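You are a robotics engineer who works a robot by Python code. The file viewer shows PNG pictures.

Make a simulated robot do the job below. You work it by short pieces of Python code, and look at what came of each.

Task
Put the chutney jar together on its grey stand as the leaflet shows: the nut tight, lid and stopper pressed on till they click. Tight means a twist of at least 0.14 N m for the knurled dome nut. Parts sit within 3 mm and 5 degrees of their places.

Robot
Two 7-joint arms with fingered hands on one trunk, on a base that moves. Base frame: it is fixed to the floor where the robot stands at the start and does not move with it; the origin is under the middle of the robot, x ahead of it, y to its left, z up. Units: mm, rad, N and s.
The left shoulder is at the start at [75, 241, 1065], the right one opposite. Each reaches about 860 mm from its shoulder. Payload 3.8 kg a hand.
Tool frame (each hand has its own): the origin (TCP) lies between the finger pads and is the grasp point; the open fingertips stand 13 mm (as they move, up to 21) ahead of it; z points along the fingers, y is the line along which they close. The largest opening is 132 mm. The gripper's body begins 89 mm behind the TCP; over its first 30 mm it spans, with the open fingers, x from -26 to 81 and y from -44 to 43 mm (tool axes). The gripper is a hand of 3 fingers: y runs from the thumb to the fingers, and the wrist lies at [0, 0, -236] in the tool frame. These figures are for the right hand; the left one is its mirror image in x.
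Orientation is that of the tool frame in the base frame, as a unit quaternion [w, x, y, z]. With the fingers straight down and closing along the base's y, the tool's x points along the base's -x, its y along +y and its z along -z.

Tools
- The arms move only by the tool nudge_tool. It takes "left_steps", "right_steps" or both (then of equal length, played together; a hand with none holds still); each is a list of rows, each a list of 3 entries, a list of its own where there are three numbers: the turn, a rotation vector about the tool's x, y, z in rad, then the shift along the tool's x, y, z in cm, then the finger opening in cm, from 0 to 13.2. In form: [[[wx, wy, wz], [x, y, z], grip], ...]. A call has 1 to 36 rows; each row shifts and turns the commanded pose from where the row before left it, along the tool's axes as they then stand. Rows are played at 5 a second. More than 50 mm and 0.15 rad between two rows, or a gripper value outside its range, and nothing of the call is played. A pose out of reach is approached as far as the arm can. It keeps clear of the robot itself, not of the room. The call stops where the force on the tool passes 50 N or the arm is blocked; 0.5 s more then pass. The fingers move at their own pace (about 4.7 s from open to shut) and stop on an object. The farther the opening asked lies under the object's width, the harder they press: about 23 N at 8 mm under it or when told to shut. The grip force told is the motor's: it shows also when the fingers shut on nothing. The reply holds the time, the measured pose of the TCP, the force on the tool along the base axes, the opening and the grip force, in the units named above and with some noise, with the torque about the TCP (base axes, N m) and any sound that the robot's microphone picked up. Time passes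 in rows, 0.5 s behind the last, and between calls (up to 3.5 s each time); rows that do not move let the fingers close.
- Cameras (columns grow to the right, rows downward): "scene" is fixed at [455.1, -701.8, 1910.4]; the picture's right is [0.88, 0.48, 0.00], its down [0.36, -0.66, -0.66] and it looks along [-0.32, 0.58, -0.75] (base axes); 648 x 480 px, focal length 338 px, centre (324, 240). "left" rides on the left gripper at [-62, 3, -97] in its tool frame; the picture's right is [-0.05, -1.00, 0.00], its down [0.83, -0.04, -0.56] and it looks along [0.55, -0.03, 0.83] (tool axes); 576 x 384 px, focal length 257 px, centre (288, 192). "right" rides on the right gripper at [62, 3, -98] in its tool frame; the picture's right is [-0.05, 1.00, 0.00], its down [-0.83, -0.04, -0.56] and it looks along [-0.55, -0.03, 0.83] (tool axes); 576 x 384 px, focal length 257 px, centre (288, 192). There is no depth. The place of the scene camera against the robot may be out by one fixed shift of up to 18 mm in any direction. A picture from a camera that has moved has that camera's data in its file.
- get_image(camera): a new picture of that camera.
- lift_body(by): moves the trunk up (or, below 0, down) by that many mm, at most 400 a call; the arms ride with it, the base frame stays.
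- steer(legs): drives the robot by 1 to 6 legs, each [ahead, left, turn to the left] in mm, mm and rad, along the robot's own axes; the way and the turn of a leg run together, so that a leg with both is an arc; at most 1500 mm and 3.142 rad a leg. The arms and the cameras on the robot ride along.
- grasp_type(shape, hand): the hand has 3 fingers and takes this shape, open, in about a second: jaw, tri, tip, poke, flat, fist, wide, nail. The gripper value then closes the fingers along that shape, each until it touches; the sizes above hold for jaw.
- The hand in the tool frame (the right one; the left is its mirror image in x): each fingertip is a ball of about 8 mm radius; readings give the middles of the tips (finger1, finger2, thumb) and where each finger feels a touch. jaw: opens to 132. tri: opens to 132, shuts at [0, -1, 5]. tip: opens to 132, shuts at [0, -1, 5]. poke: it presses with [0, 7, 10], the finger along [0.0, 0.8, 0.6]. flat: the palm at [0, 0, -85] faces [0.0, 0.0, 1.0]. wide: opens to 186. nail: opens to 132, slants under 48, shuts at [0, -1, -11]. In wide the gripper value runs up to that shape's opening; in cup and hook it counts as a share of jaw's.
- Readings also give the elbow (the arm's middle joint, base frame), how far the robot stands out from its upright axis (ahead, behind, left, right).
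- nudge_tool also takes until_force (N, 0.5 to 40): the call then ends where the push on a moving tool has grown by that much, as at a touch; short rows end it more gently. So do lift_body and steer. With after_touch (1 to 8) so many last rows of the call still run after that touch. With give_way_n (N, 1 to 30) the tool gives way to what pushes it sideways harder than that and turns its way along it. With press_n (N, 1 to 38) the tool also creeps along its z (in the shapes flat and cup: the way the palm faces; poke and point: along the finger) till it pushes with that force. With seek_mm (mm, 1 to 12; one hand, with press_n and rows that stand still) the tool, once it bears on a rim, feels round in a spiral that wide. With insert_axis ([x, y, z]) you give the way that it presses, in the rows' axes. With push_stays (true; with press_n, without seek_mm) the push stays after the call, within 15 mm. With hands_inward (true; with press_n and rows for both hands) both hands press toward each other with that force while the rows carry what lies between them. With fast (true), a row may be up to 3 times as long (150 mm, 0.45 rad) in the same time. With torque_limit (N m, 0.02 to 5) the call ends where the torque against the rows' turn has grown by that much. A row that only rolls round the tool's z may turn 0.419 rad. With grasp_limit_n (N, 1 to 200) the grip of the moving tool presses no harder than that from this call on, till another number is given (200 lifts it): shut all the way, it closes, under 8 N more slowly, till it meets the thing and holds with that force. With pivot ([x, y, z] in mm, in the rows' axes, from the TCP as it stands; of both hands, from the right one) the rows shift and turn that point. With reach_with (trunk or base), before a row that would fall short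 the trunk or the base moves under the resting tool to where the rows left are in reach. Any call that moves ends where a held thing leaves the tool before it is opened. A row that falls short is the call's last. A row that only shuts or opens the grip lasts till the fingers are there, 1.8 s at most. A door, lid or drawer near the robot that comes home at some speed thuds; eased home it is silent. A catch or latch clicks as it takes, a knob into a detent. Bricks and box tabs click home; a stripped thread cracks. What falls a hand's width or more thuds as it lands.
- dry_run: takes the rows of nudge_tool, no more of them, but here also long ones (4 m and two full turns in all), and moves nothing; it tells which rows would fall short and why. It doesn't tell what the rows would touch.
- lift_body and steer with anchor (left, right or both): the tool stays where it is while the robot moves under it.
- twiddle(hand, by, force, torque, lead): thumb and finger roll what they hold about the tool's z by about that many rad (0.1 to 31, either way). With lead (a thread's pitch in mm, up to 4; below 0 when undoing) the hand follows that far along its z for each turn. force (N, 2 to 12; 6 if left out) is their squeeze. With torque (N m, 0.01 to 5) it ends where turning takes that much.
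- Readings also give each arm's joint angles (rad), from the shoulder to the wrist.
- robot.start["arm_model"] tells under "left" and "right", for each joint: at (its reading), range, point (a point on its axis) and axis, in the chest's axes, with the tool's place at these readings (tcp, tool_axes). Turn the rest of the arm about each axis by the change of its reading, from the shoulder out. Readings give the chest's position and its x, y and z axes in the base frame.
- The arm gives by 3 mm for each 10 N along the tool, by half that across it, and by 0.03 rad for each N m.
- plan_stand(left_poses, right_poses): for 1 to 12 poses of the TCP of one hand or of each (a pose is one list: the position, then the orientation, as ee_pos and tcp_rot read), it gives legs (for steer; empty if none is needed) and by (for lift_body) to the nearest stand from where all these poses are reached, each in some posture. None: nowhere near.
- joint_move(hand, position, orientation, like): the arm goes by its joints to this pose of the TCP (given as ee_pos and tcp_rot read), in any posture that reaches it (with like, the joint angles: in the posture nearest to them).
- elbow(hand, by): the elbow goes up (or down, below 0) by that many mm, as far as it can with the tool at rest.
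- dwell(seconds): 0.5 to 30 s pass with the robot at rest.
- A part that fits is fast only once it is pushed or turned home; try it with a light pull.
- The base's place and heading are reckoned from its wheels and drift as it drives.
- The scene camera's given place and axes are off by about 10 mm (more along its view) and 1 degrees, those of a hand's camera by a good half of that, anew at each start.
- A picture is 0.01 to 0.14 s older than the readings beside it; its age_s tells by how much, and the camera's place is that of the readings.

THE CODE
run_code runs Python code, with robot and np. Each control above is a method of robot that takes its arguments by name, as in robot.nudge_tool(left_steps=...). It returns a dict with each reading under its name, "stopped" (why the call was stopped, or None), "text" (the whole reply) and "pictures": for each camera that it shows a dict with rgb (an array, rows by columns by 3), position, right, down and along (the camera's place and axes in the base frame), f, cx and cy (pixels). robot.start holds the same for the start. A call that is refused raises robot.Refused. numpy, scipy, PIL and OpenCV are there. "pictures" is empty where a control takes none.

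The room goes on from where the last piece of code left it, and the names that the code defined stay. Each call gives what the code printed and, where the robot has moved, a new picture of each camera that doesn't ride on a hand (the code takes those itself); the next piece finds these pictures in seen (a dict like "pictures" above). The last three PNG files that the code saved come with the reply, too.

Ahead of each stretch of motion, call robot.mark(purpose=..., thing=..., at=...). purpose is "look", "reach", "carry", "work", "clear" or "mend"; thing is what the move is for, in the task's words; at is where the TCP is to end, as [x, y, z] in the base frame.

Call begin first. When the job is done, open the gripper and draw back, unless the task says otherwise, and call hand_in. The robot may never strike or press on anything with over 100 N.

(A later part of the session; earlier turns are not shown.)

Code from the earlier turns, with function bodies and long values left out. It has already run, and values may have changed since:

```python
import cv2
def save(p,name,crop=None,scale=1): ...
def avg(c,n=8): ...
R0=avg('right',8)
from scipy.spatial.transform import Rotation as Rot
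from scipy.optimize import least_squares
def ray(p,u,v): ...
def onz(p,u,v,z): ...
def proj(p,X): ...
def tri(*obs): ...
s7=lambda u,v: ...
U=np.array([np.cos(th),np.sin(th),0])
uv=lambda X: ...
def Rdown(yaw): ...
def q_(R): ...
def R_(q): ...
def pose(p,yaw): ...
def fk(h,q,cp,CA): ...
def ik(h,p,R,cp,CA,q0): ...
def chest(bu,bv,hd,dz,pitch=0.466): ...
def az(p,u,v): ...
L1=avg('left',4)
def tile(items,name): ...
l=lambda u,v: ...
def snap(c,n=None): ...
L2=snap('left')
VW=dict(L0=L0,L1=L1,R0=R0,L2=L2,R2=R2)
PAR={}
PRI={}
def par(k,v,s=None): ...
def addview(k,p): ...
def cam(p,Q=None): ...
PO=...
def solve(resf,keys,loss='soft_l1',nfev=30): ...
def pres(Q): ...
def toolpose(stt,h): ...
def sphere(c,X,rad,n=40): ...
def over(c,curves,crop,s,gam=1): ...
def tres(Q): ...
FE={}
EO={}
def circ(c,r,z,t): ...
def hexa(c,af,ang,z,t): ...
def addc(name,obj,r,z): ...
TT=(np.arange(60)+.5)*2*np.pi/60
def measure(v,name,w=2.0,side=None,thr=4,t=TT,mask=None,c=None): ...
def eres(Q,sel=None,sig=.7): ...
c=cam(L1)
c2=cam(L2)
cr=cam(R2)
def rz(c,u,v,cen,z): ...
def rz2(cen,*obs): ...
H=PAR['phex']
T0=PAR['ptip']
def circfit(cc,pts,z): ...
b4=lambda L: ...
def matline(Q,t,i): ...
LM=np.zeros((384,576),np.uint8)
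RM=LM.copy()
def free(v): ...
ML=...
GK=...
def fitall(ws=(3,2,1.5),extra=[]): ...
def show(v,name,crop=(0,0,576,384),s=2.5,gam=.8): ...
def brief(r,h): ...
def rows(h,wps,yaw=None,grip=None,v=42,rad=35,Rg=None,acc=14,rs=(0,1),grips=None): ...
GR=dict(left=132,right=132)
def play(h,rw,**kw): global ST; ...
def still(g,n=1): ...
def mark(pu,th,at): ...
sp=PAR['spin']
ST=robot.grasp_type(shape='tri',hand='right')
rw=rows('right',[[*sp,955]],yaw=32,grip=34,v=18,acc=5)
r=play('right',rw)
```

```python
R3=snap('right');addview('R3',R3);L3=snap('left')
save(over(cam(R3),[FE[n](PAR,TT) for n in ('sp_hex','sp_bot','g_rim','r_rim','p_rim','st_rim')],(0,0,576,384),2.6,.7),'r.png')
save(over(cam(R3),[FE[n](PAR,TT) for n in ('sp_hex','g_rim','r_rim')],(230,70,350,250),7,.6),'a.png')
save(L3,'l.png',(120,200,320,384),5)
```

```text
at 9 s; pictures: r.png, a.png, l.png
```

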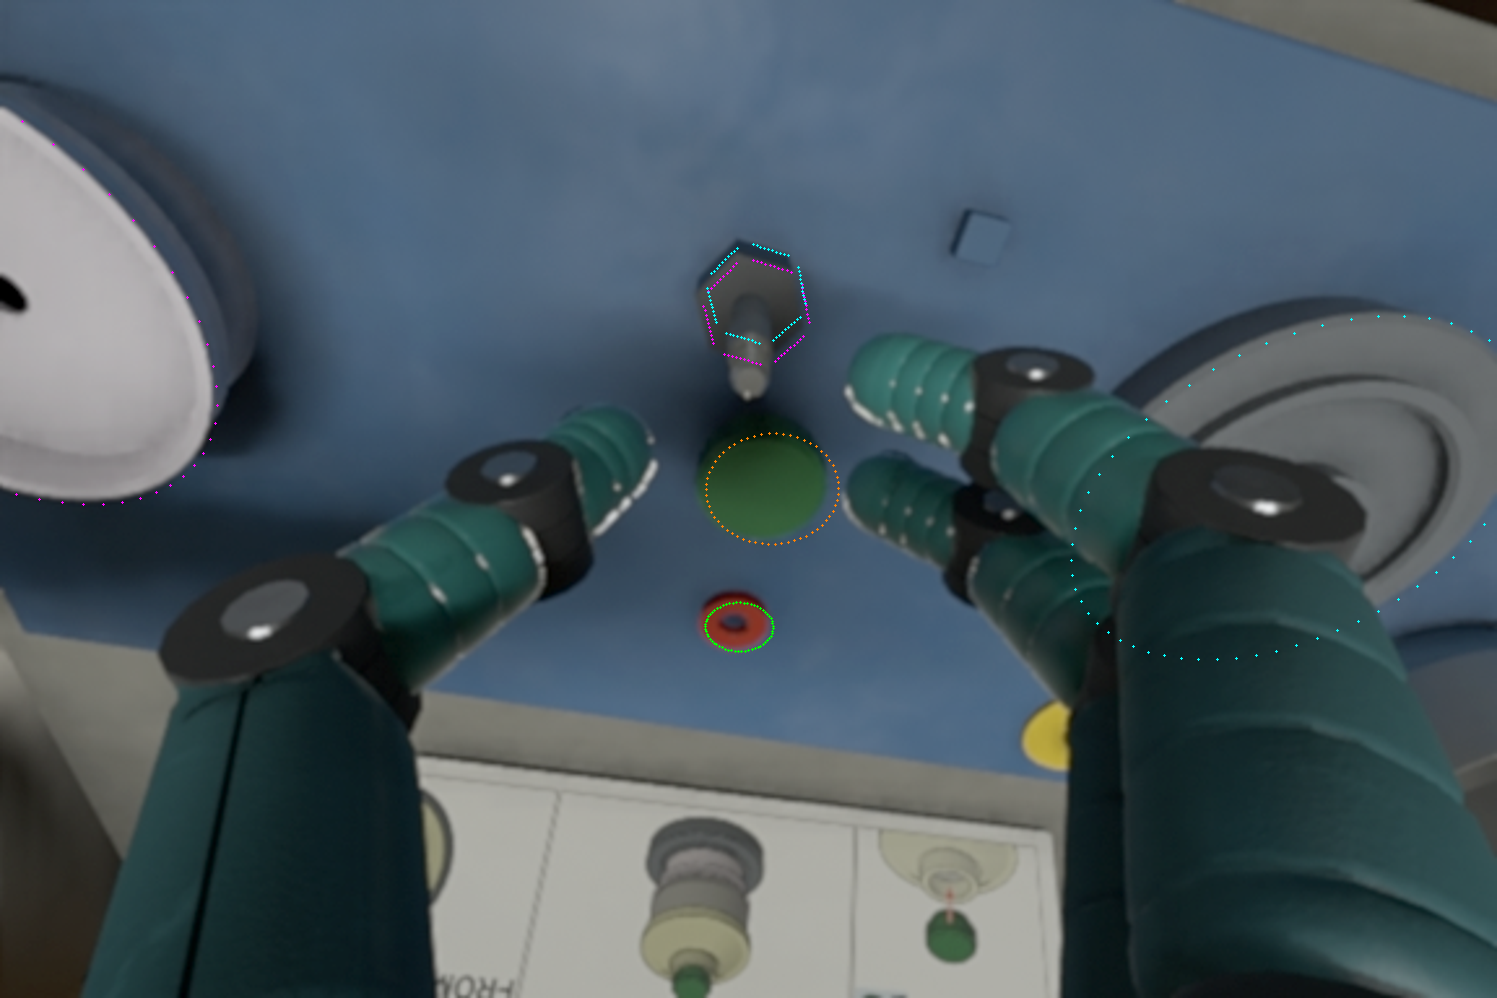

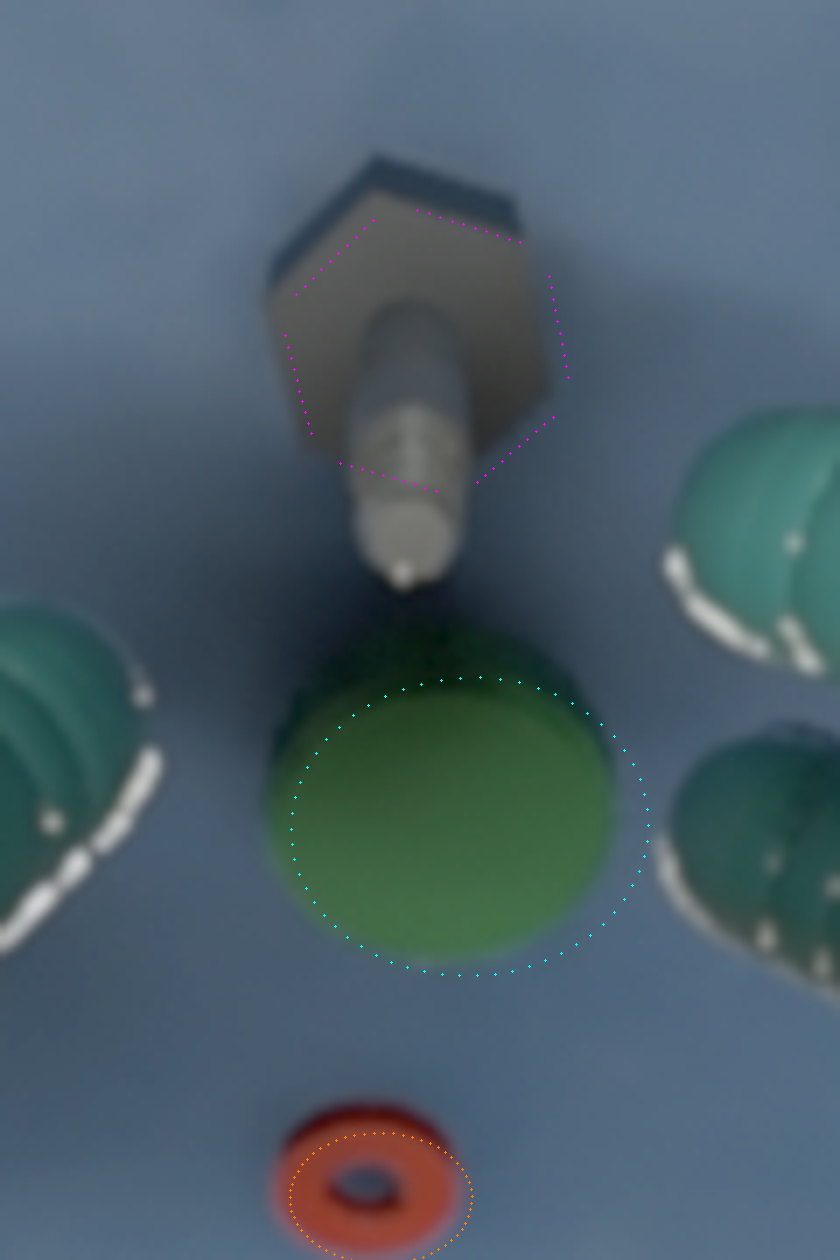

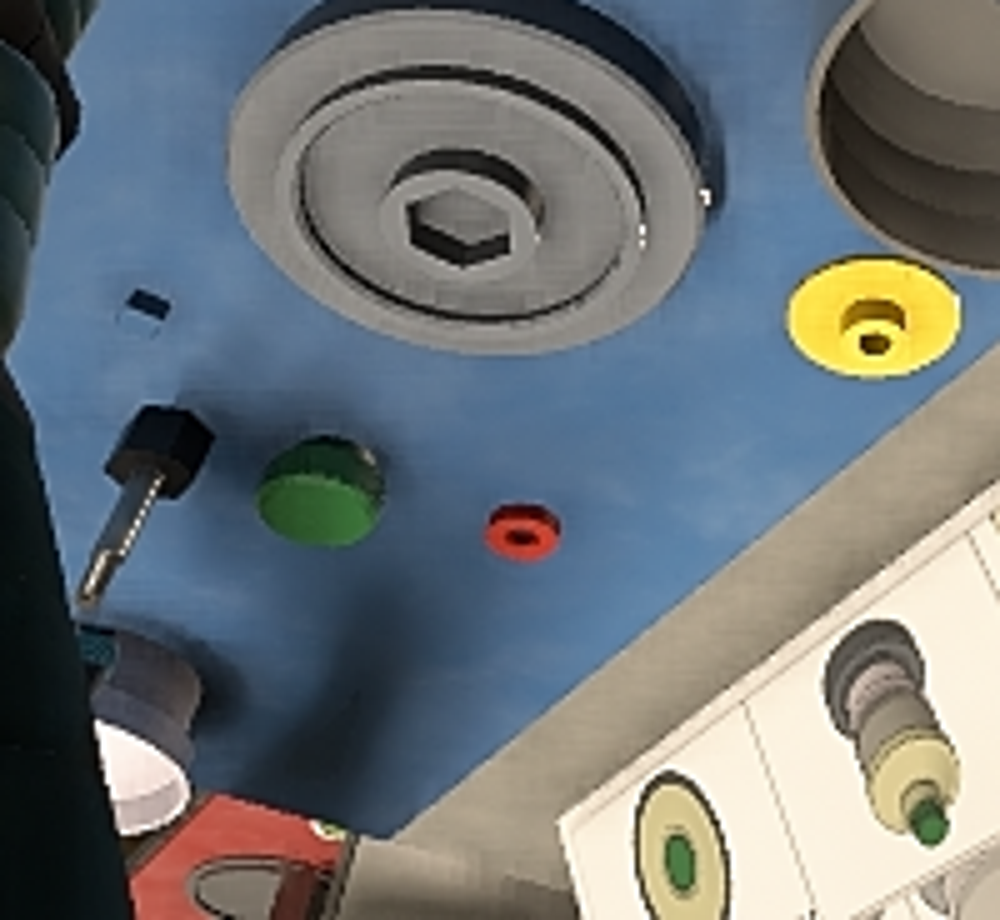

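```python
L2['rgb']=L3['rgb'];L2.pop('sm',None)
PO['cube']['R3']=(984/2.6,239/2.6);PO['tip']['R3']=(230+408/7,70+545/7);PO['tip']['L2']=(120+87/5,200+602/5)
PO['lg1']['R3']=(1,1);PO['lg1']['R3']=(951/2.6,937/2.6);PO['lg3']['R3']=(692/2.6,981/2.6)
PO['redh']=dict(L1=(408.2,193.7),R0=(438.3,289.3),L2=(120+521/5,200+537/5),R2=(406/2.5,517/2.5),R3=(230+365/7,70+1188/7));par('predh',[688,280.5,868.5])
for k in VW: PRI['v'+k]=(np.zeros(6),np.array([1.]*3+[.002]*3))
sd,s=solve(pres,['vR3']);print(PAR['vR3'])
def free(v):
    p=VW[v]
    if 'mask' not in p:
        hsv=cv2.cvtColor(cv2.GaussianBlur(p['rgb'],(0,0),.7),cv2.COLOR_RGB2HSV)
        M=((hsv[...,0]>78)&(hsv[...,0]<98)&(hsv[...,1]>90)).astype(np.uint8)
        M=cv2.morphologyEx(M,cv2.MORPH_OPEN,np.ones((5,5),np.uint8));M=cv2.morphologyEx(M,cv2.MORPH_CLOSE,cv2.getStructuringElement(cv2.MORPH_ELLIPSE,(21,21)));p['mask']=cv2.dilate(M,np.ones((7,7),np.uint8))
        if p['st'][p['cam']+'_width']>130: p['mask']|=(LM if p['cam']=='left' else RM)
    M=p['mask']
    return lambda u,w:M[np.clip(w.astype(int),0,383),np.clip(u.astype(int),0,575)]==0
ML+=[('R3',n,None) for n in ('sp_hex','g_rim','r_rim','p_rim','m_far','y_rim')]+[('R3','st_rim','near'),('R3','sp_bot','near'),('L2','sp_hex',None),('L2','sp_bot','near'),('R3','st_bot','near')]
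ML=[m for m in ML if m[1]!='m_near']; EO.clear()
fitall((3.5,2,1.5)); print(pres(PAR)*.4)
save(over(cam(R3),[FE[n](PAR,TT) for n in ('sp_hex','g_rim','r_rim')],(230,70,350,260),7,.6),'a.png')
save(over(cam(L2),[FE[n](PAR,TT) for n in ('sp_hex','g_rim','r_rim','p_rim')],(120,260,250,380),9,.6),'b.png')
```

```text
[ 1.787 -0.121 -0.463 -0.005  0.001 -0.001]
left [ 2.665  5.331  4.671 -0.003 -0.01   0.008] [0.617 0.683 0.988 0.002 0.003 0.003]
right [-1.251  3.051  2.136 -0.006  0.001 -0.005] [0.581 0.669 1.041 0.002 0.002 0.002]
odo [-2.398 -0.759  0.434  0.     0.     0.004] [1.029 1.087 0.753 0.001 0.001 0.002]
tipr [7.713] [0.429]
pyhole [673.365 450.091 872.951] [1.215 0.979 1.532]
pcube [531.719 269.21  868.657] [0.929 0.907 1.354]
ptip [575.623 223.154 923.407] [1.025 0.985 1.246]
pphole [658.414  59.965 889.28 ] [1.684 1.587 1.547]
pmatnr [562.344 -40.341 861.577] [1.797 2.069 1.928]
pmatfr [839.895  36.263 859.471] [2.328 2.104 1.734]
plg1 [795.355 461.562 900.46 ] [1.502 1.239 1.452]
plg2 [823.733 428.449 928.78 ] [1.78  1.273 1.497]
plg3 [846.324 345.153 924.24 ] [1.748 1.303 1.439]
plg4 [874.875 196.329 894.641] [2.219 1.688 1.578]
pnut [438.702 561.323 871.571] [0.865 0.925 1.398]
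predh [688.298 279.583 867.202] [1.227 1.055 1.405]
zm [863.667] [1.306]
stand [551.005 400.267] [0.816 0.784]
st_rim [ 64.807 879.556] [0.222 1.267]
st_hex [ 27.017   0.811 890.837] [0.173 0.022 1.255]
yel [672.734 449.914] [1.041 0.946]
y_rim [ 27.31 865.  ] [0.128 1.367]
red [688.061 279.742] [1.161 1.035]
r_rim [ 12.922 867.827] [0.101 1.353]
grn [621.051 253.155] [1.046 0.98 ]
g_rim [ 20.082 880.751] [0.11  1.303]
spin [575.413 223.213] [1.015 0.989]
sp_hex [ 26.034   0.211 879.637] [0.152 0.016 1.284]
bowl [589.535 556.887] [1.275 1.072]
b_rim [ 50.746 917.226] [0.39  1.715]
lid [449.196 680.557] [1.092 1.235]
l_rim [ 57.568 870.919] [0.443 1.958]
pink [658.217  59.755] [1.497 1.511]
p_rim [ 53.635 900.535] [0.283 1.392]
mat [  0.285 530.758 811.159] [   0.003 1000.       1.502]
vL0 [-0.74   0.303  0.052 -0.    -0.001 -0.   ] [0.935 0.917 0.932 0.002 0.002 0.002]
vL1 [ 0.059  0.749 -0.959 -0.    -0.001 -0.001] [0.781 0.832 0.849 0.002 0.002 0.002]
vR0 [-0.631 -0.261  0.872  0.001  0.     0.001] [0.915 0.804 0.907 0.002 0.002 0.002]
vL2 [-0.404  0.533  0.068 -0.     0.001  0.001] [0.877 0.841 0.828 0.002 0.002 0.002]
vR2 [-0.227 -0.39   0.783  0.001 -0.002  0.   ] [0.718 0.657 0.672 0.002 0.002 0.001]
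vR3 [ 0.889  0.18  -0.076 -0.001  0.001 -0.001] [0.843 0.729 0.69  0.002 0.002 0.001]
{'L1st_rim': (34, 0.6), 'L2st_rim': (60, 0.35), 'R2st_rim': (57, 0.44), 'L2st_bot': (20, 0.14), 'L1st_hex': (60, 0.1), 'L2st_hex': (60, 0.06), 'R2st_hex': (55, 0.15), 'L1y_rim': (60, 0.15), 'L2y_rim': (60, 0.13), 'R2y_rim': (60, 0.23), 'L1r_rim': (60, 0.12), 'L2r_rim': (60, 0.14), 'R2r_rim': (52, 0.12), 'R0r_rim': (23, 0.14), 'L1g_rim': (60, 0.2), 'L2g_rim': (59, 0.23), 'R2g_rim': (41, 0.23), 'L1sp_hex': (49, 0.18), 'R2sp_hex': (45, 0.1), 'R0sp_hex': (57, 0.13), 'L1sp_bot': (20, 0.15), 'R2sp_bot': (30, 0.19), 'R0sp_bot': (20, 0.24), 'L2b_rim': (20, 0.28), 'R2b_rim': (9, 0.19), 'L2l_rim': (34, 0.09), 'L0l_rim': (27, 0.1), 'L1p_rim': (60, 0.12), 'R0p_rim': (60, 0.19), 'L1m_far': (18, 0.47), 'L2m_far': (52, 0.08), 'R2m_far': (25, 0.28), 'R0m_far': (18, 0.42), 'R3sp_hex': (51, 0.22), 'R3g_rim': (46, 0.34), 'R3r_rim': (60, 0.06), 'R3p_rim': (27, 0.07), 'R3m_far': (25, 0.16), 'R3y_rim': (23, 0.13), 'R3st_rim': (10, 0.26), 'R3sp_bot': (20, 0.14), 'L2sp_hex': (27, 0.12), 'L2sp_bot': (19, 0.06), 'R3st_bot': (10, 0.12)}
[-0.351  0.173  0.47   0.069  0.338  0.314 -0.174 -0.353 -0.636 -0.159 -0.079  0.13  -0.127  0.177  0.152  0.237  0.006  0.002  0.054  0.951  0.08  -1.193
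 -0.133  0.186  0.074  0.178  0.048 -0.143 -0.257 -0.583 -0.11   0.348  0.129  0.147  0.052 -0.328 -0.047  0.181  0.037  0.189  0.042  0.037  0.018 -0.168
 -0.059 -0.243 -0.057  0.178  0.     0.078  0.063 -0.097 -0.038  0.052  0.038  0.248  0.023 -0.193 -0.096  0.133 -0.023  0.079 -0.065  0.031 -0.171 -0.088
 -0.065  0.084  0.287  0.172 -0.081 -0.074  0.113  0.023]
at 9 s; pictures: a.png, b.png
```

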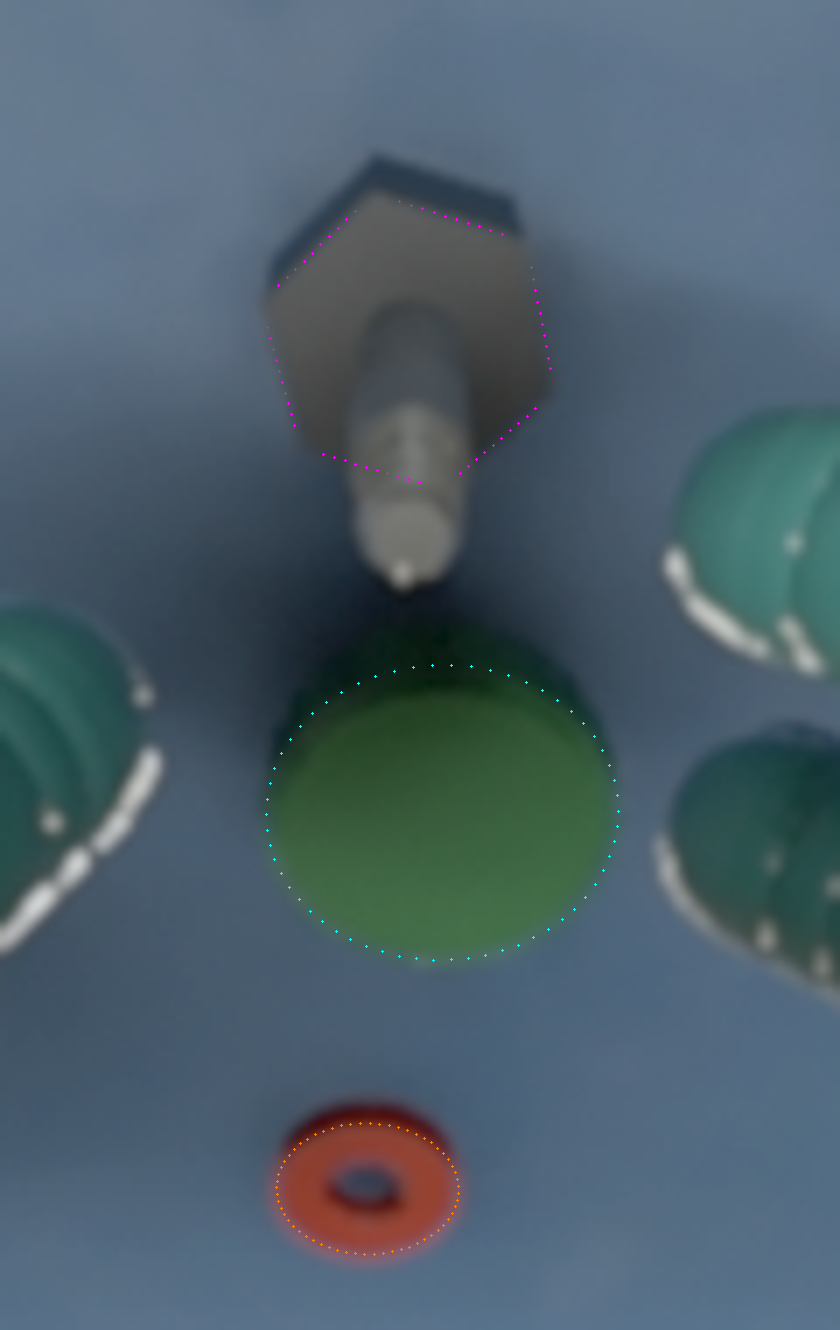

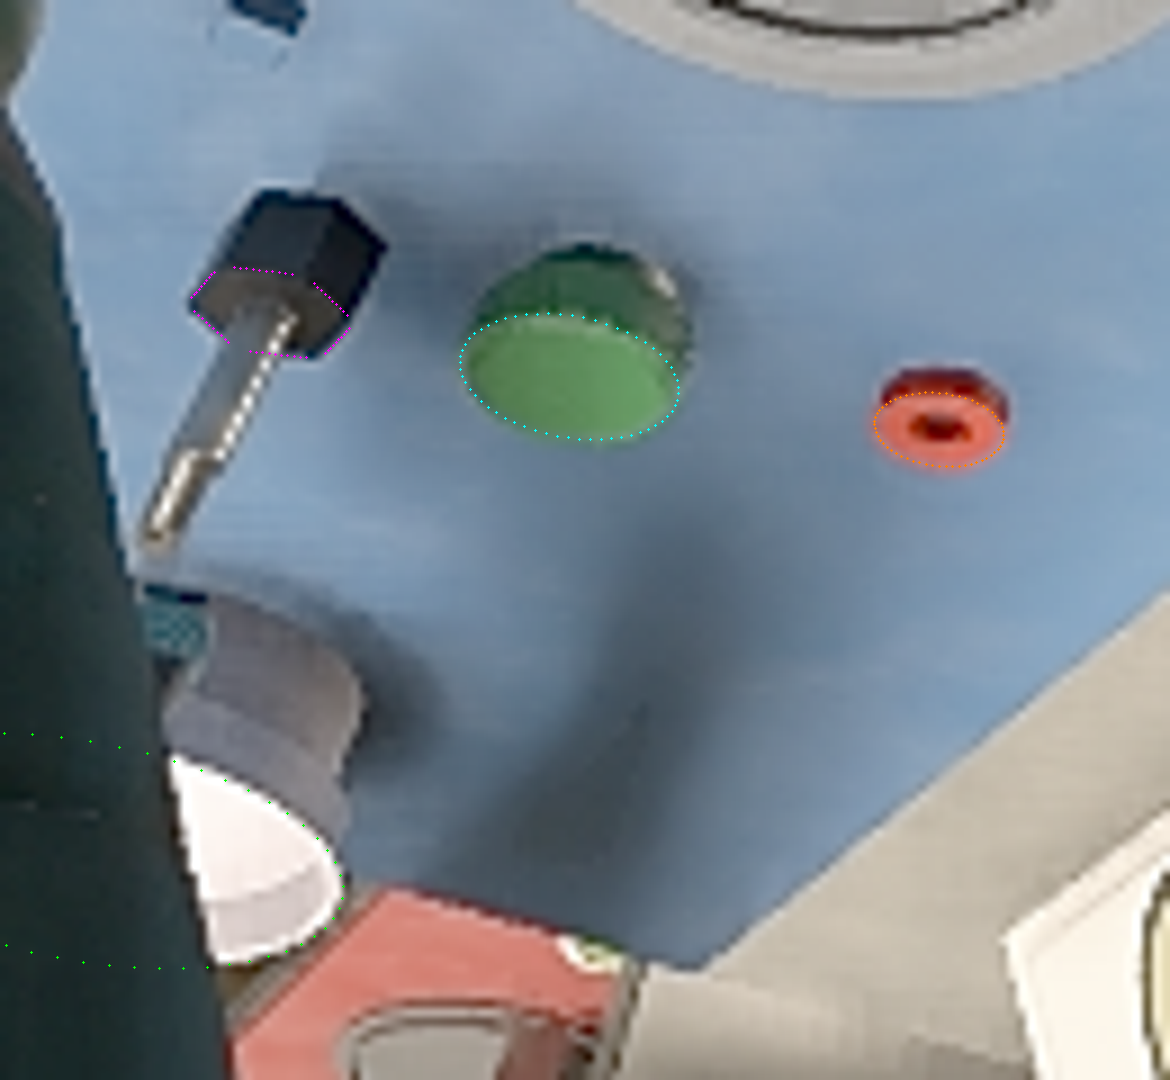

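```python
def truetool(v):
    p=VW[v];h=p['cam'];t,R=toolpose(p['st'],h)
    q=dict(p);q['name']='x';c0=cam(q);c1=cam(p)
    A0=np.array([c0['right'],c0['down'],c0['along']]).T;A1=np.array([c1['right'],c1['down'],c1['along']]).T
    D=Rot.from_matrix(A1@np.linalg.inv(A0))
    return c1['position']+D.apply(t-c0['position']),D*R
def offs(v):
    t,R=truetool(v);t0,R0_=toolpose(VW[v]['st'],VW[v]['cam']); return t-t0,np.degrees((R*R0_.inv()).as_rotvec())
print(offs('R2'),offs('R3'))
o=offs('R3')[0]
tg=np.r_[PAR['spin'],880.6]-o
mark('reach','spindle',tg)
r=play('right',rows('right',[tg],yaw=42.1,grip=34,v=20,acc=6,rs=(0,.6)))
R4=snap('right');addview('R4',R4)
def tipc(v):
    p=VW[v];c=cam(p);t,R=truetool(v); return np.vstack([sphere(c,t+R.apply(x),7.8) for x in p['st'][p['cam']+'_fingertips']])
def look(v,names,name,crop=(0,0,576,384),s=2.6,gam=.7,extra=[]):
    save(over(cam(VW[v]),[FE[n](PAR,TT) for n in names]+[tipc(v)]+extra,crop,s,gam),name)
look('R4',('sp_hex','sp_bot','g_rim','r_rim','p_rim','st_rim'),'r.png')
```

```text
(array([ 0.233, -0.348, -0.912]), array([-0.08 ,  0.005, -0.072])) (array([-0.275,  1.006,  0.254]), array([ 0.064, -0.062,  0.077]))
t 11.2 right [575.7 220.7 881.1] yaw/tilt [41.94 -0.02 -0.36] F [0.7, 0.0, -1.1] T [0.03, 0.0, 0.0] w 33.8 gf 0.2 tips [[11.9, 25.6, 5.4], [-12.4, 24.8, 5.3], [0.1, -26.9, 4.0]] stopped: None
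    {"right joints allow a turn about the tool's z of": [3.142, -2.793]}
at 11 s; pictures: scene, r.png
```

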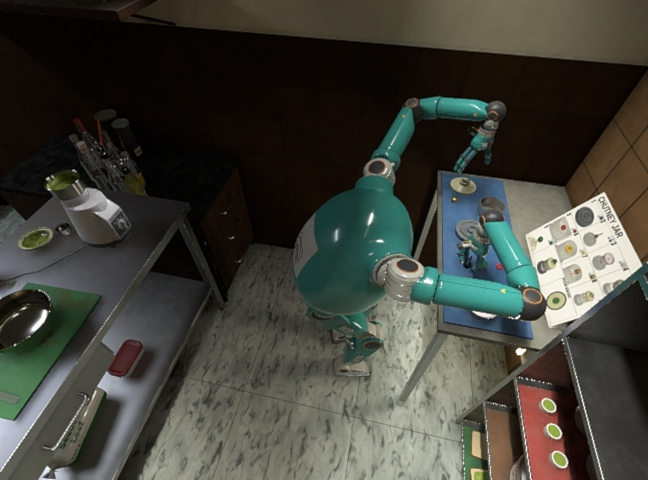

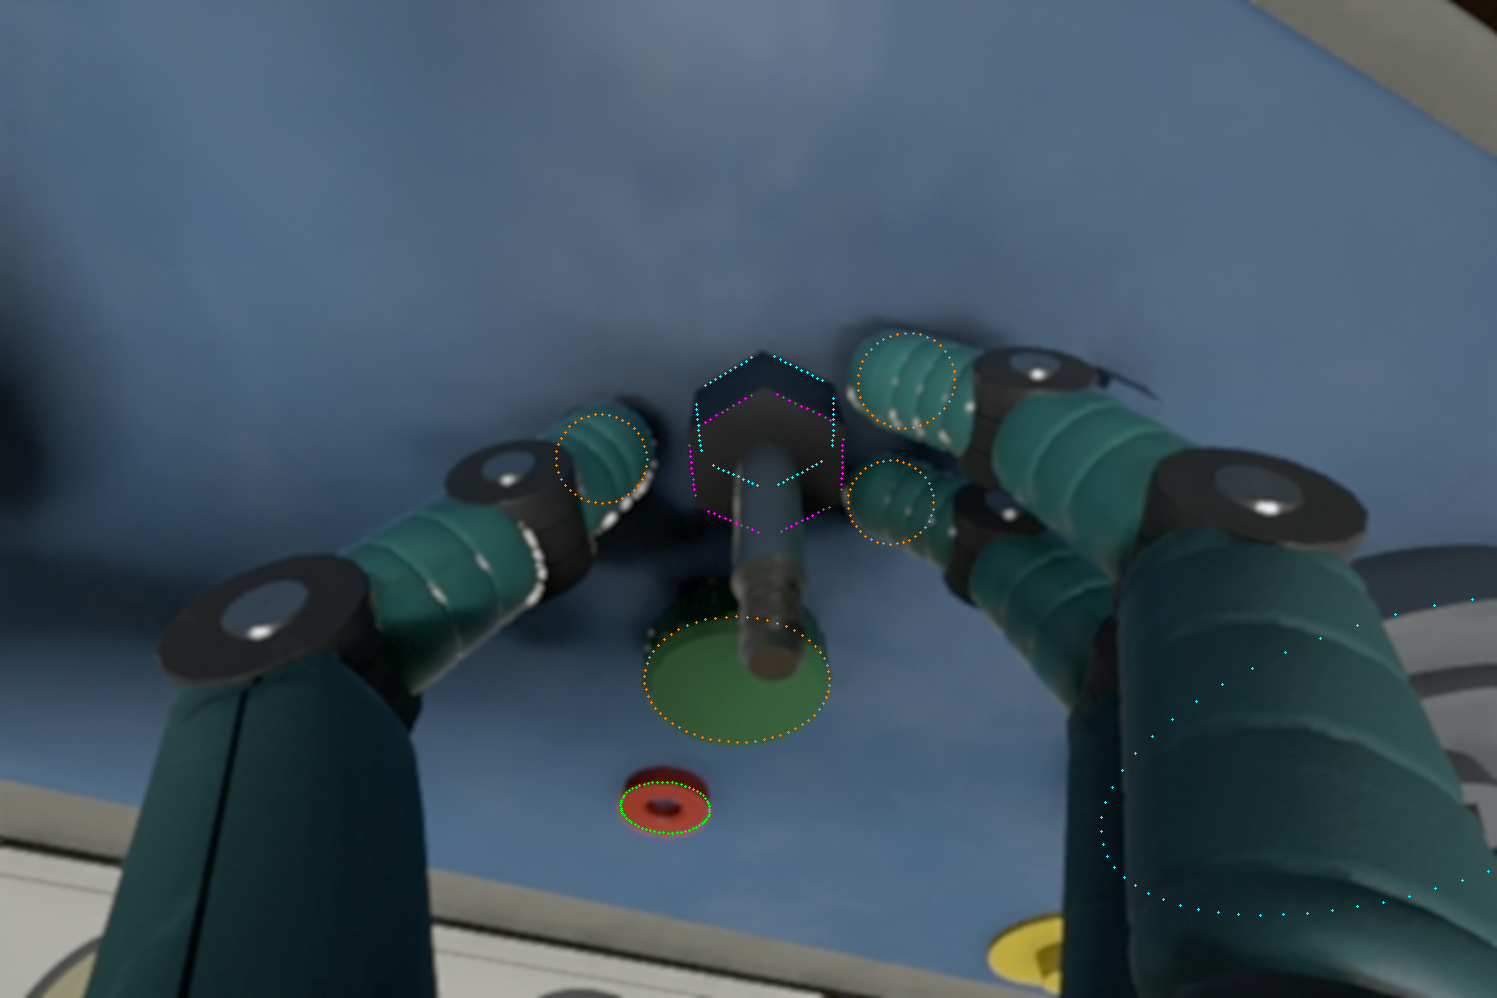

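```python
PO['tip']['R4']=(773/2.6,661/2.6);PO['redh']['R4']=(663/2.6,806/2.6)
ML=[(v,n,'far' if n=='g_rim' else s_) for v,n,s_ in ML]
ML+=[('R4',n,None) for n in ('sp_hex','r_rim','m_far','y_rim')]+[('R4','st_rim','near'),('R4','sp_bot','near'),('R4','st_bot','near'),('R4','g_rim','far')]
import io,contextlib
def quiet(f,*a,**k):
    with contextlib.redirect_stdout(io.StringIO()): return f(*a,**k)
for k in VW: PRI['v'+k]=(np.zeros(6),np.array([.7]*3+[.002]*3))
def addview(k,p):
    VW[k]=p;p['name']=k;p.setdefault('pre',False); par('v'+k,[0]*6,[.7]*3+[.002]*3)
quiet(fitall,(2.5,1.5))
for k in ['left','right']+GK+['ptip']: print(k,PAR[k])
def intool(v,X): t,R=truetool(v); return R.inv().apply(np.asarray(X)-t)
for v in ('R2','R3','R4'): print(v,offs(v))
print(intool('R4',np.r_[PAR['spin'],PAR['sp_hex'][2]]))
look('R4',('sp_hex','sp_bot'),'r.png',(200,110,380,290),6,.5)
```

```text
left [ 2.271  5.34   4.479 -0.003 -0.009  0.009]
right [-1.092  2.815  2.417 -0.008  0.    -0.006]
zm [863.612]
stand [551.067 400.346]
st_rim [ 64.787 879.829]
st_hex [ 27.013   0.81  891.073]
yel [672.709 449.865]
y_rim [ 27.327 865.719]
red [688.101 279.756]
r_rim [ 12.957 868.323]
grn [620.987 253.219]
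g_rim [ 19.427 882.054]
spin [575.465 223.321]
sp_hex [ 26.071   0.213 879.687]
bowl [589.523 556.848]
b_rim [ 50.755 917.695]
lid [449.509 680.571]
l_rim [ 57.574 870.94 ]
pink [658.096  59.727]
p_rim [ 53.71  900.697]
mat [  0.284 530.758 811.64 ]
ptip [575.465 223.279 923.533]
R2 (array([ 0.029, -0.367, -0.589]), array([-0.087,  0.009, -0.099]))
R3 (array([-0.463,  0.875,  0.604]), array([ 0.088, -0.04 ,  0.059]))
R4 (array([ 0.357,  0.117, -0.284]), array([ 0.004, -0.055,  0.066]))
[-1.239  2.263  1.112]
at 11 s; pictures: r.png
```

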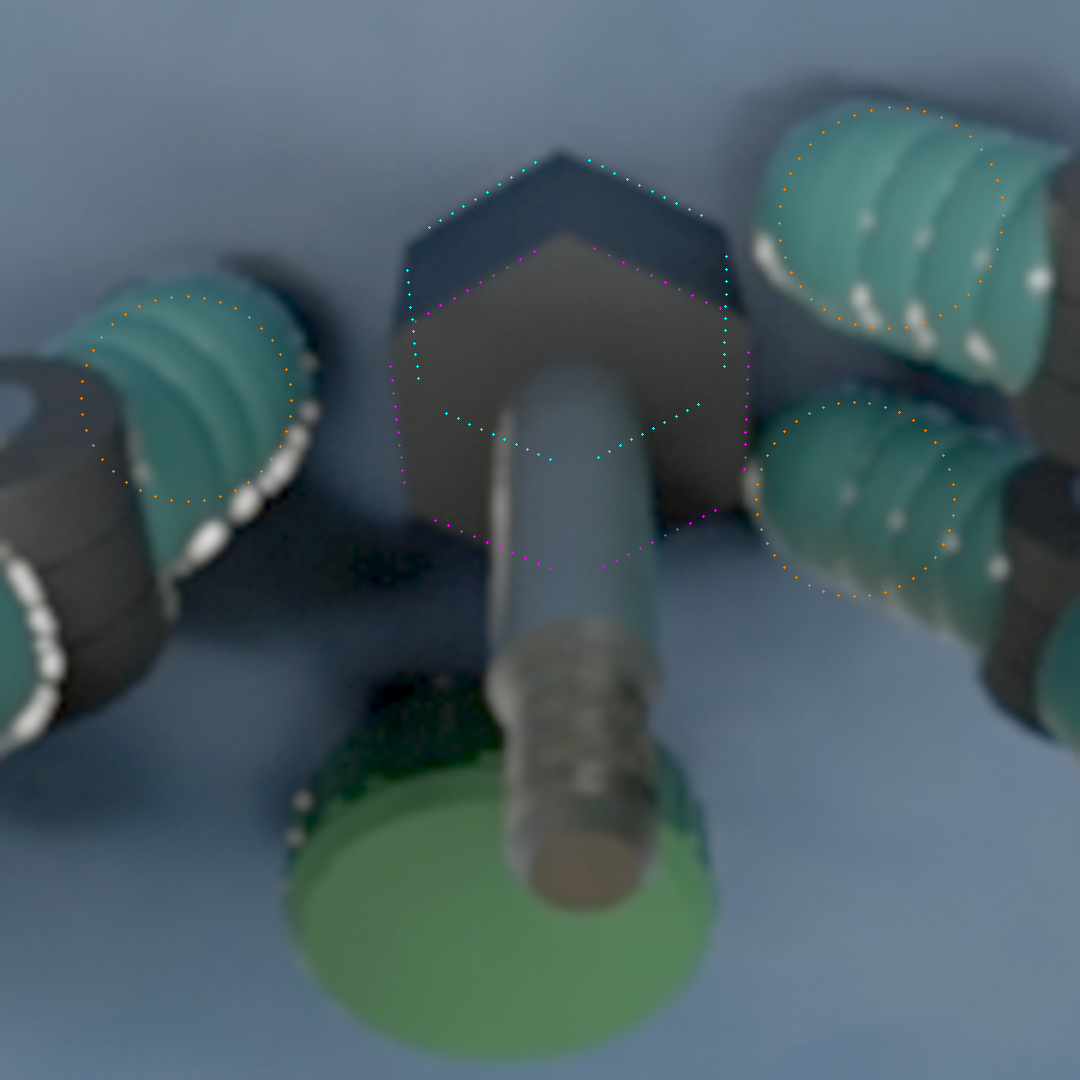

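```python
r=play('right',[[[0,0,0],[-.16,.24,0],1.4]]+still(14,2),grasp_limit_n=10)
R5=snap('right');addview('R5',R5)
look('R5',('sp_hex','sp_bot','r_rim'),'r.png',(200,110,380,330),5,.5)
```

```text
t 12.3 right [575.5 223.6 880.8] yaw/tilt [41.94 -0.02 -0.36] F [0.0, 1.1, -0.6] T [-0.01, 0.03, -0.01] w 22.3 gf 9.5 tips [[12.4, 15.0, 5.8], [-12.4, 18.7, 5.8], [-0.2, -19.0, 3.1]] stopped: None
    {'left_mean force': [0.11, 0.14, 0.15], 'right_mean force': [-0.59, 0.05, -0.07], 'right_touch': [[6.5, 12.3, 6.1], [-9.5, 12.9, 4.7], [0.2, -12.1, 4.1]], "right joints allow a turn about the tool's z of": [3.142, -2.793]}
at 12 s; pictures: scene, r.png
```

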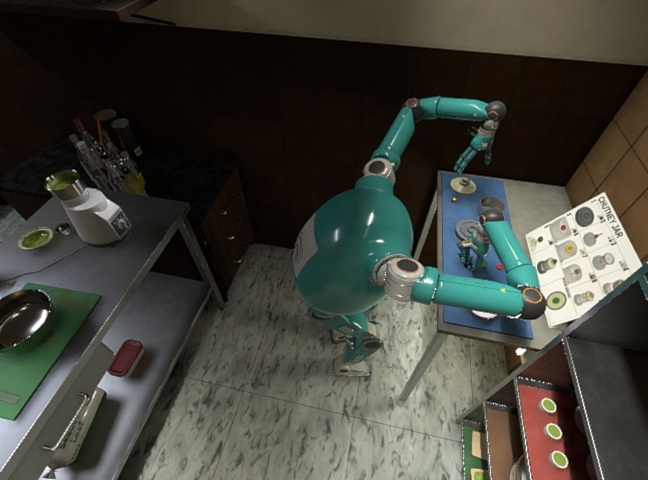

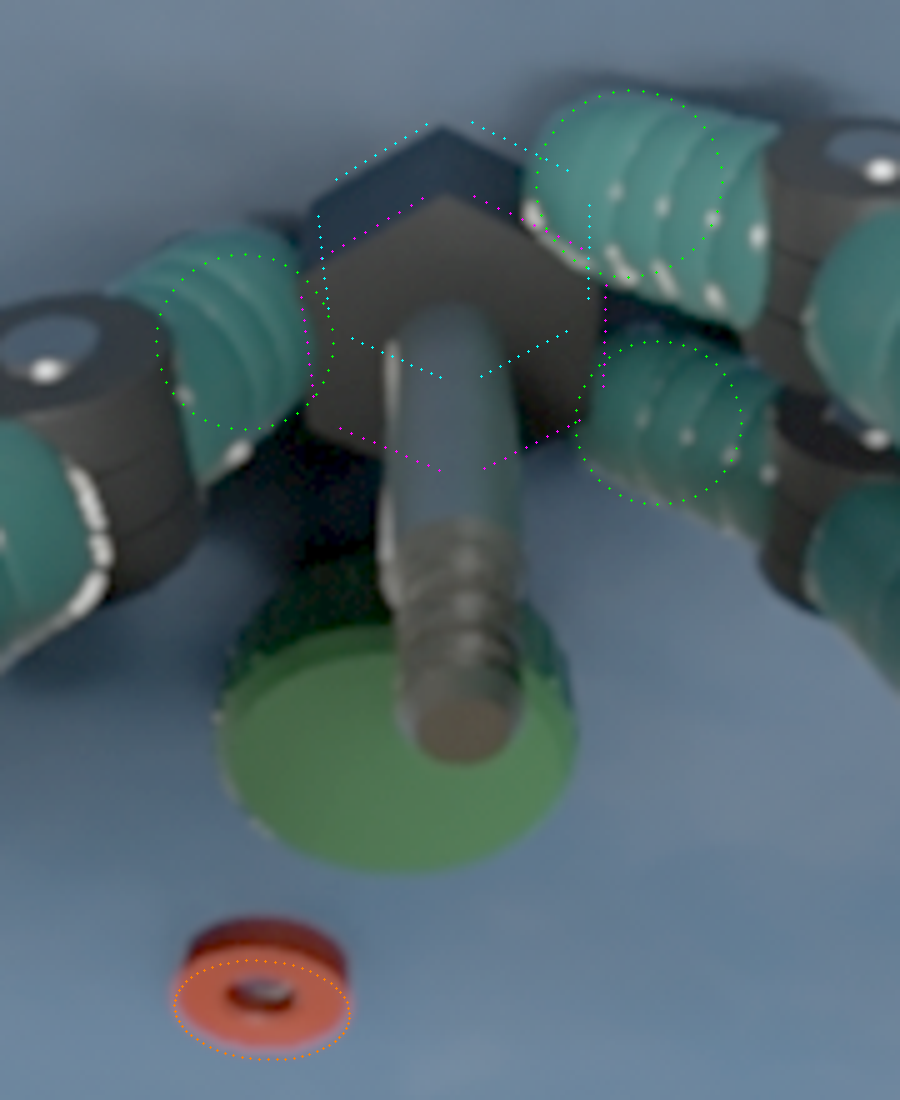

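```python
CMD={h:toolpose(ST,h) for h in ('left','right')}
import inspect
def rows(h,wps,yaw=None,grip=None,v=42,rad=35,Rg=None,acc=14,rs=(0,1),grips=None,nmin=1):
    p0,R0_=CMD[h]; R1=Rg if Rg is not None else (Rdown(np.radians(yaw)) if yaw is not None else R0_)
    W=[p0]+[np.array(w,float) for w in wps]; pts=[W[0]]
    for i in range(1,len(W)-1):
        a,b,c=W[i-1:i+2]; la,lc=np.linalg.norm(a-b),np.linalg.norm(c-b); ra=min(rad,la*.5);rc=min(rad,lc*.5)
        A=b+(a-b)/la*ra;C=b+(c-b)/lc*rc
        pts+=[(1-t)**2*A+2*t*(1-t)*b+t*t*C for t in np.linspace(0,1,12)]
    pts.append(W[-1]);pts=np.array(pts);s=np.r_[0,np.cumsum(np.linalg.norm(np.diff(pts,axis=0),axis=1)+1e-9)];L=s[-1]
    dR=(R0_.inv()*R1).as_rotvec()
    for n in range(nmin,37):
        st_=np.minimum(np.minimum(np.arange(1,n+1)-.4,np.arange(n,0,-1)-.4)*acc,v)
        f=np.r_[0,np.cumsum(st_)]/st_.sum(); fr=np.clip((f-rs[0])/(rs[1]-rs[0]),0,1)
        if st_.sum()>=L and np.diff(fr).max()*np.linalg.norm(dR)<.145: break
    else: raise Exception('too long')
    Pn=np.stack([np.interp(f*L,s,pts[:,k]) for k in range(3)],1); Rn=[R0_*Rot.from_rotvec(dR*x) for x in fr]
    g=GR[h] if grip is None else grip
    return [[(Rn[i].inv()*Rn[i+1]).as_rotvec().tolist(),(Rn[i].inv().apply(Pn[i+1]-Pn[i])/10).tolist(),float((grips(f[i]) if grips else g)/10)] for i in range(n)]
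def track(h,rw,r,kw):
    p,R=CMD[h]
    for w,d,g in rw: p=p+R.apply(np.array(d)*10.);R=R*Rot.from_rotvec(w)
    pm,Rm=toolpose(r,h); k=1 if (r['stopped'] or 'press_n' in kw or 'give_way_n' in kw or np.linalg.norm(pm-p)>3) else .35
    CMD[h]=(p+k*(pm-p),R*Rot.from_rotvec((1 if (R.inv()*Rm).magnitude()>.015 else .35)*(R.inv()*Rm).as_rotvec())); GR[h]=rw[-1][2]*10
def play(h,rw,**kw):
    global ST
    r=robot.nudge_tool(**{h+'_steps':rw},**kw); ST=r; track(h,rw,r,kw); brief(r,h); return r
def play2(lw,rw,**kw):
    global ST
    n=max(len(lw),len(rw)); lw=lw+still(lw[-1][2]*10,n-len(lw)); rw=rw+still(rw[-1][2]*10,n-len(rw))
    r=robot.nudge_tool(left_steps=lw,right_steps=rw,**kw); ST=r
    for h,w in (('left',lw),('right',rw)): track(h,w,r,kw); brief(r,h)
    return r
SC=PAR['stand'].copy(); p=CMD['right'][0]
mark('carry','spindle',[*SC,903])
r=play('right',rows('right',[[p[0],p[1],940],[*SC,940],[*SC,917]],yaw=76.2,rs=(.1,.9),v=36,acc=10))
R6=snap('right');addview('R6',R6);L4=snap('left');L4['name']='L2'
look('R6',('st_hex','st_rim','y_rim','b_rim'),'r.png')
save(over(cam(L4),[FE['st_hex'](PAR,TT)],(150,200,270,340),8,.6),'l.png')
print(L4['position'],L2['position'])
```

```text
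t 14.9 right [550.4 398.9 914.1] yaw/tilt [76.35 -0.07 -0.09] F [-0.4, -0.5, 0.0] T [0.02, -0.01, -0.04] w 20.3 gf 6.6 tips [[12.4, 15.0, 5.8], [-12.4, 18.7, 5.8], [-0.4, -18.9, 3.6]] stopped: None
    {'right_touch': [[6.3, 12.3, 5.7], [-9.5, 12.3, 4.9], [-0.1, -12.7, 4.1]], "right joints allow a turn about the tool's z of": [4.014, -1.92]}
[ 404.1  638.7 1138. ] [ 404.2  638.9 1137.7]
at 15 s; pictures: scene, r.png, l.png
```

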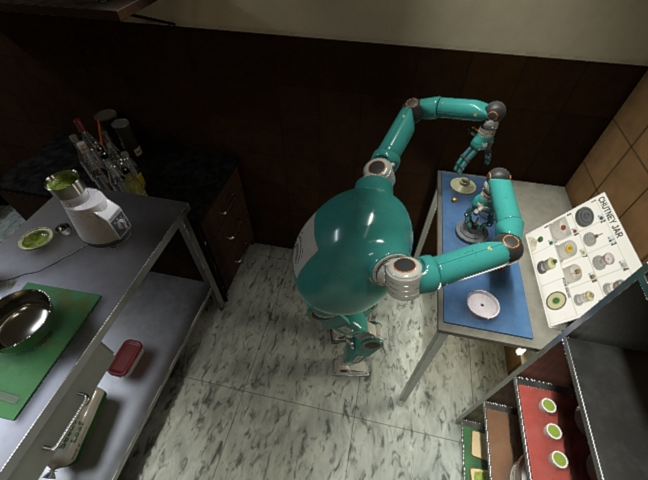

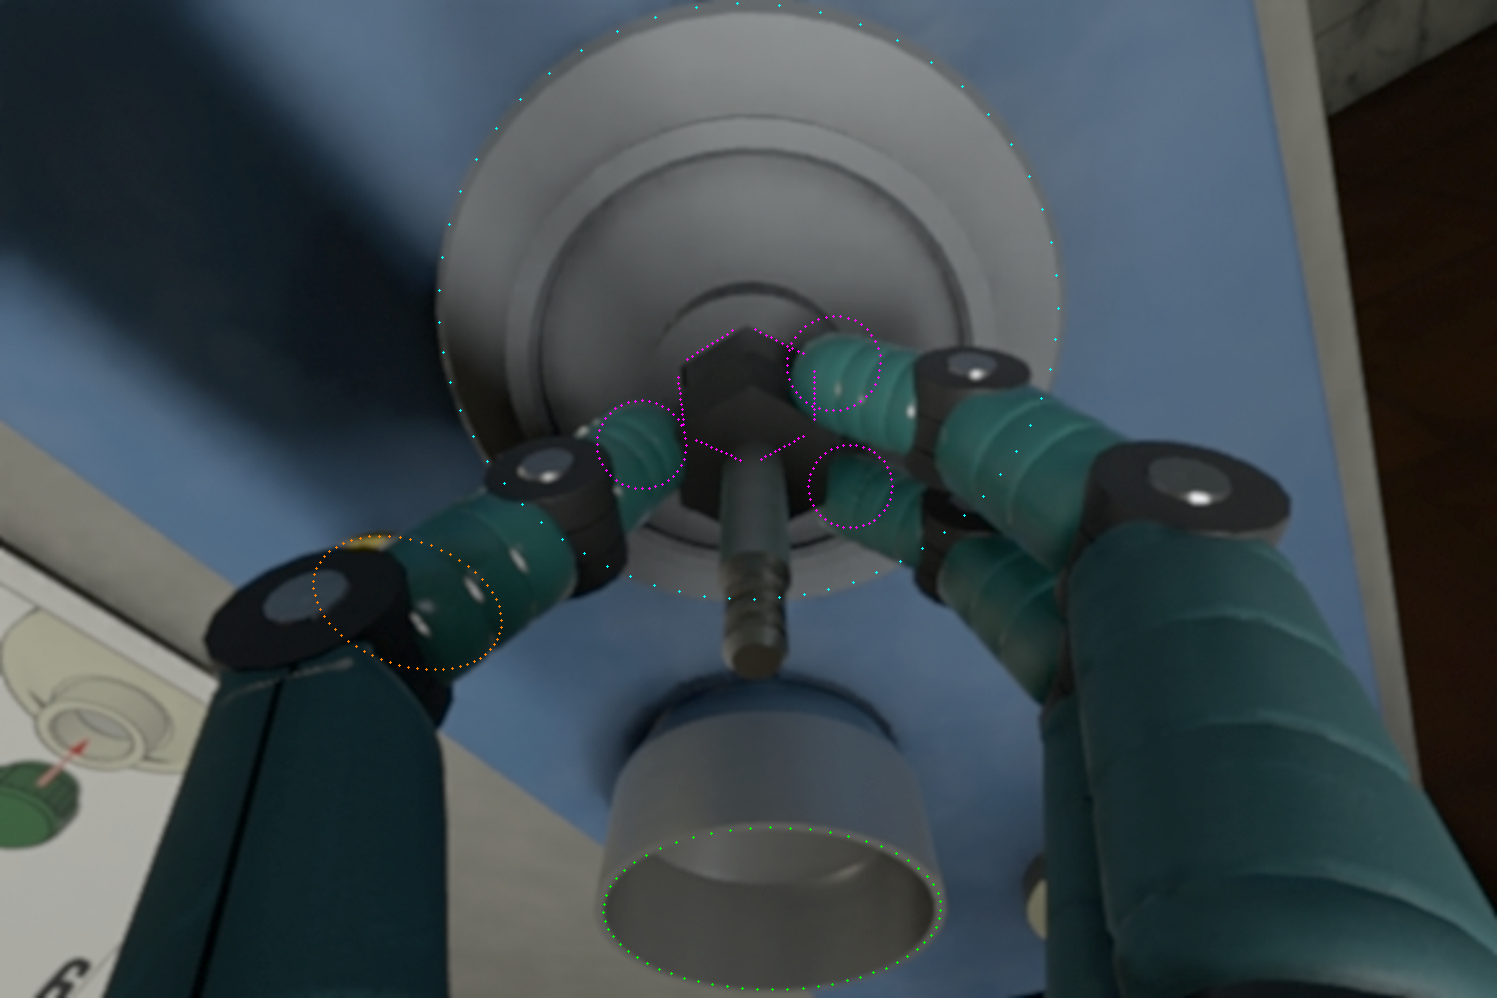

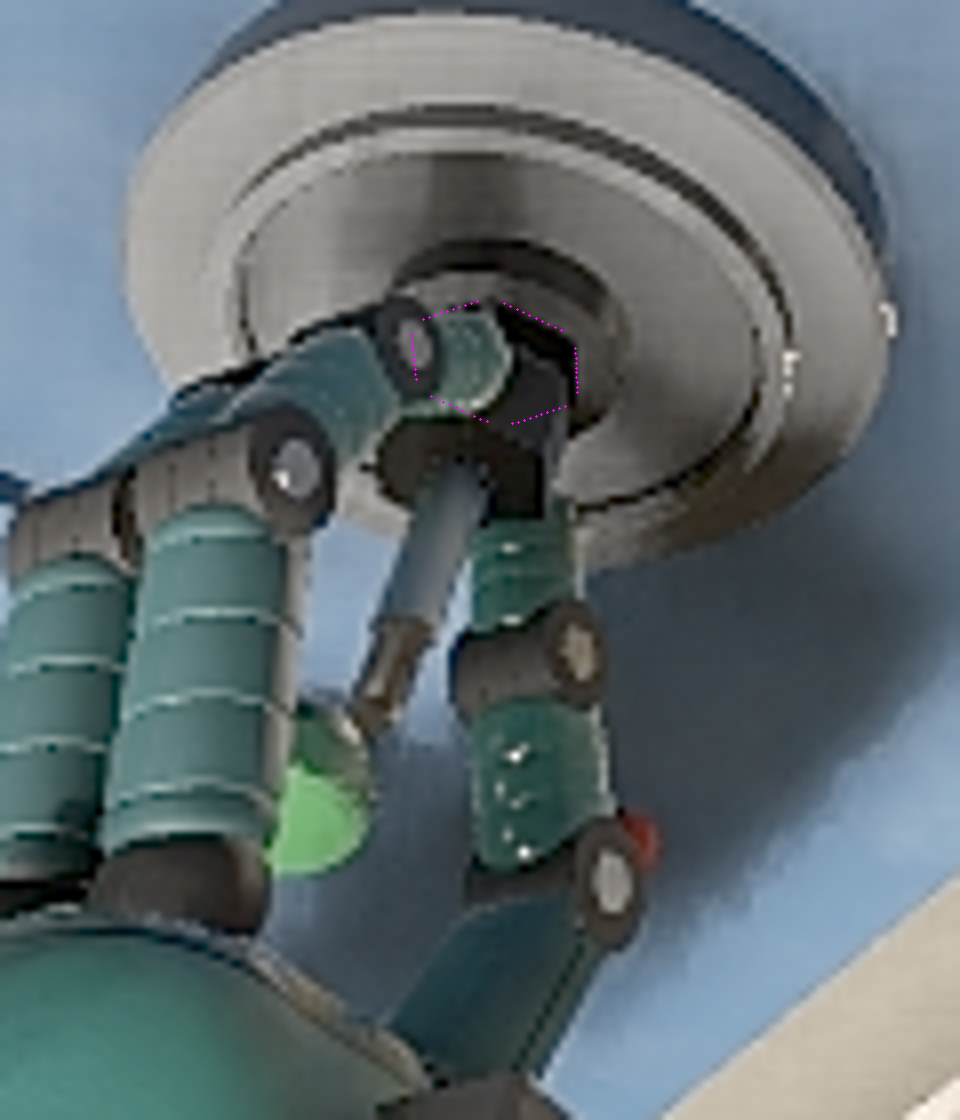

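```python
addc('st_boss','stand',20,891)
FE['st_boss']=lambda Q,t:circ(Q['stand'],Q['st_boss'][0],Q['st_hex'][2],t)
addc('st_ring','stand',42.3,886)
print(rz(cam(L1),335+100/10,10+410/10,PAR['stand'],891))
PAR['st_boss'][0]=rz(cam(L1),335+100/10,10+410/10,PAR['stand'],891)
print(rz(cam(L1),1053/2.5,80/2.5,PAR['stand'],886),rz(cam(R6),750/2.6,148/2.6,PAR['stand'],886))
look('R6',('st_hex','st_boss','st_ring'),'r.png',(195,40,385,275),6,.45)
```

```text
20.9
43.3 44.7
at 15 s; pictures: r.png
```

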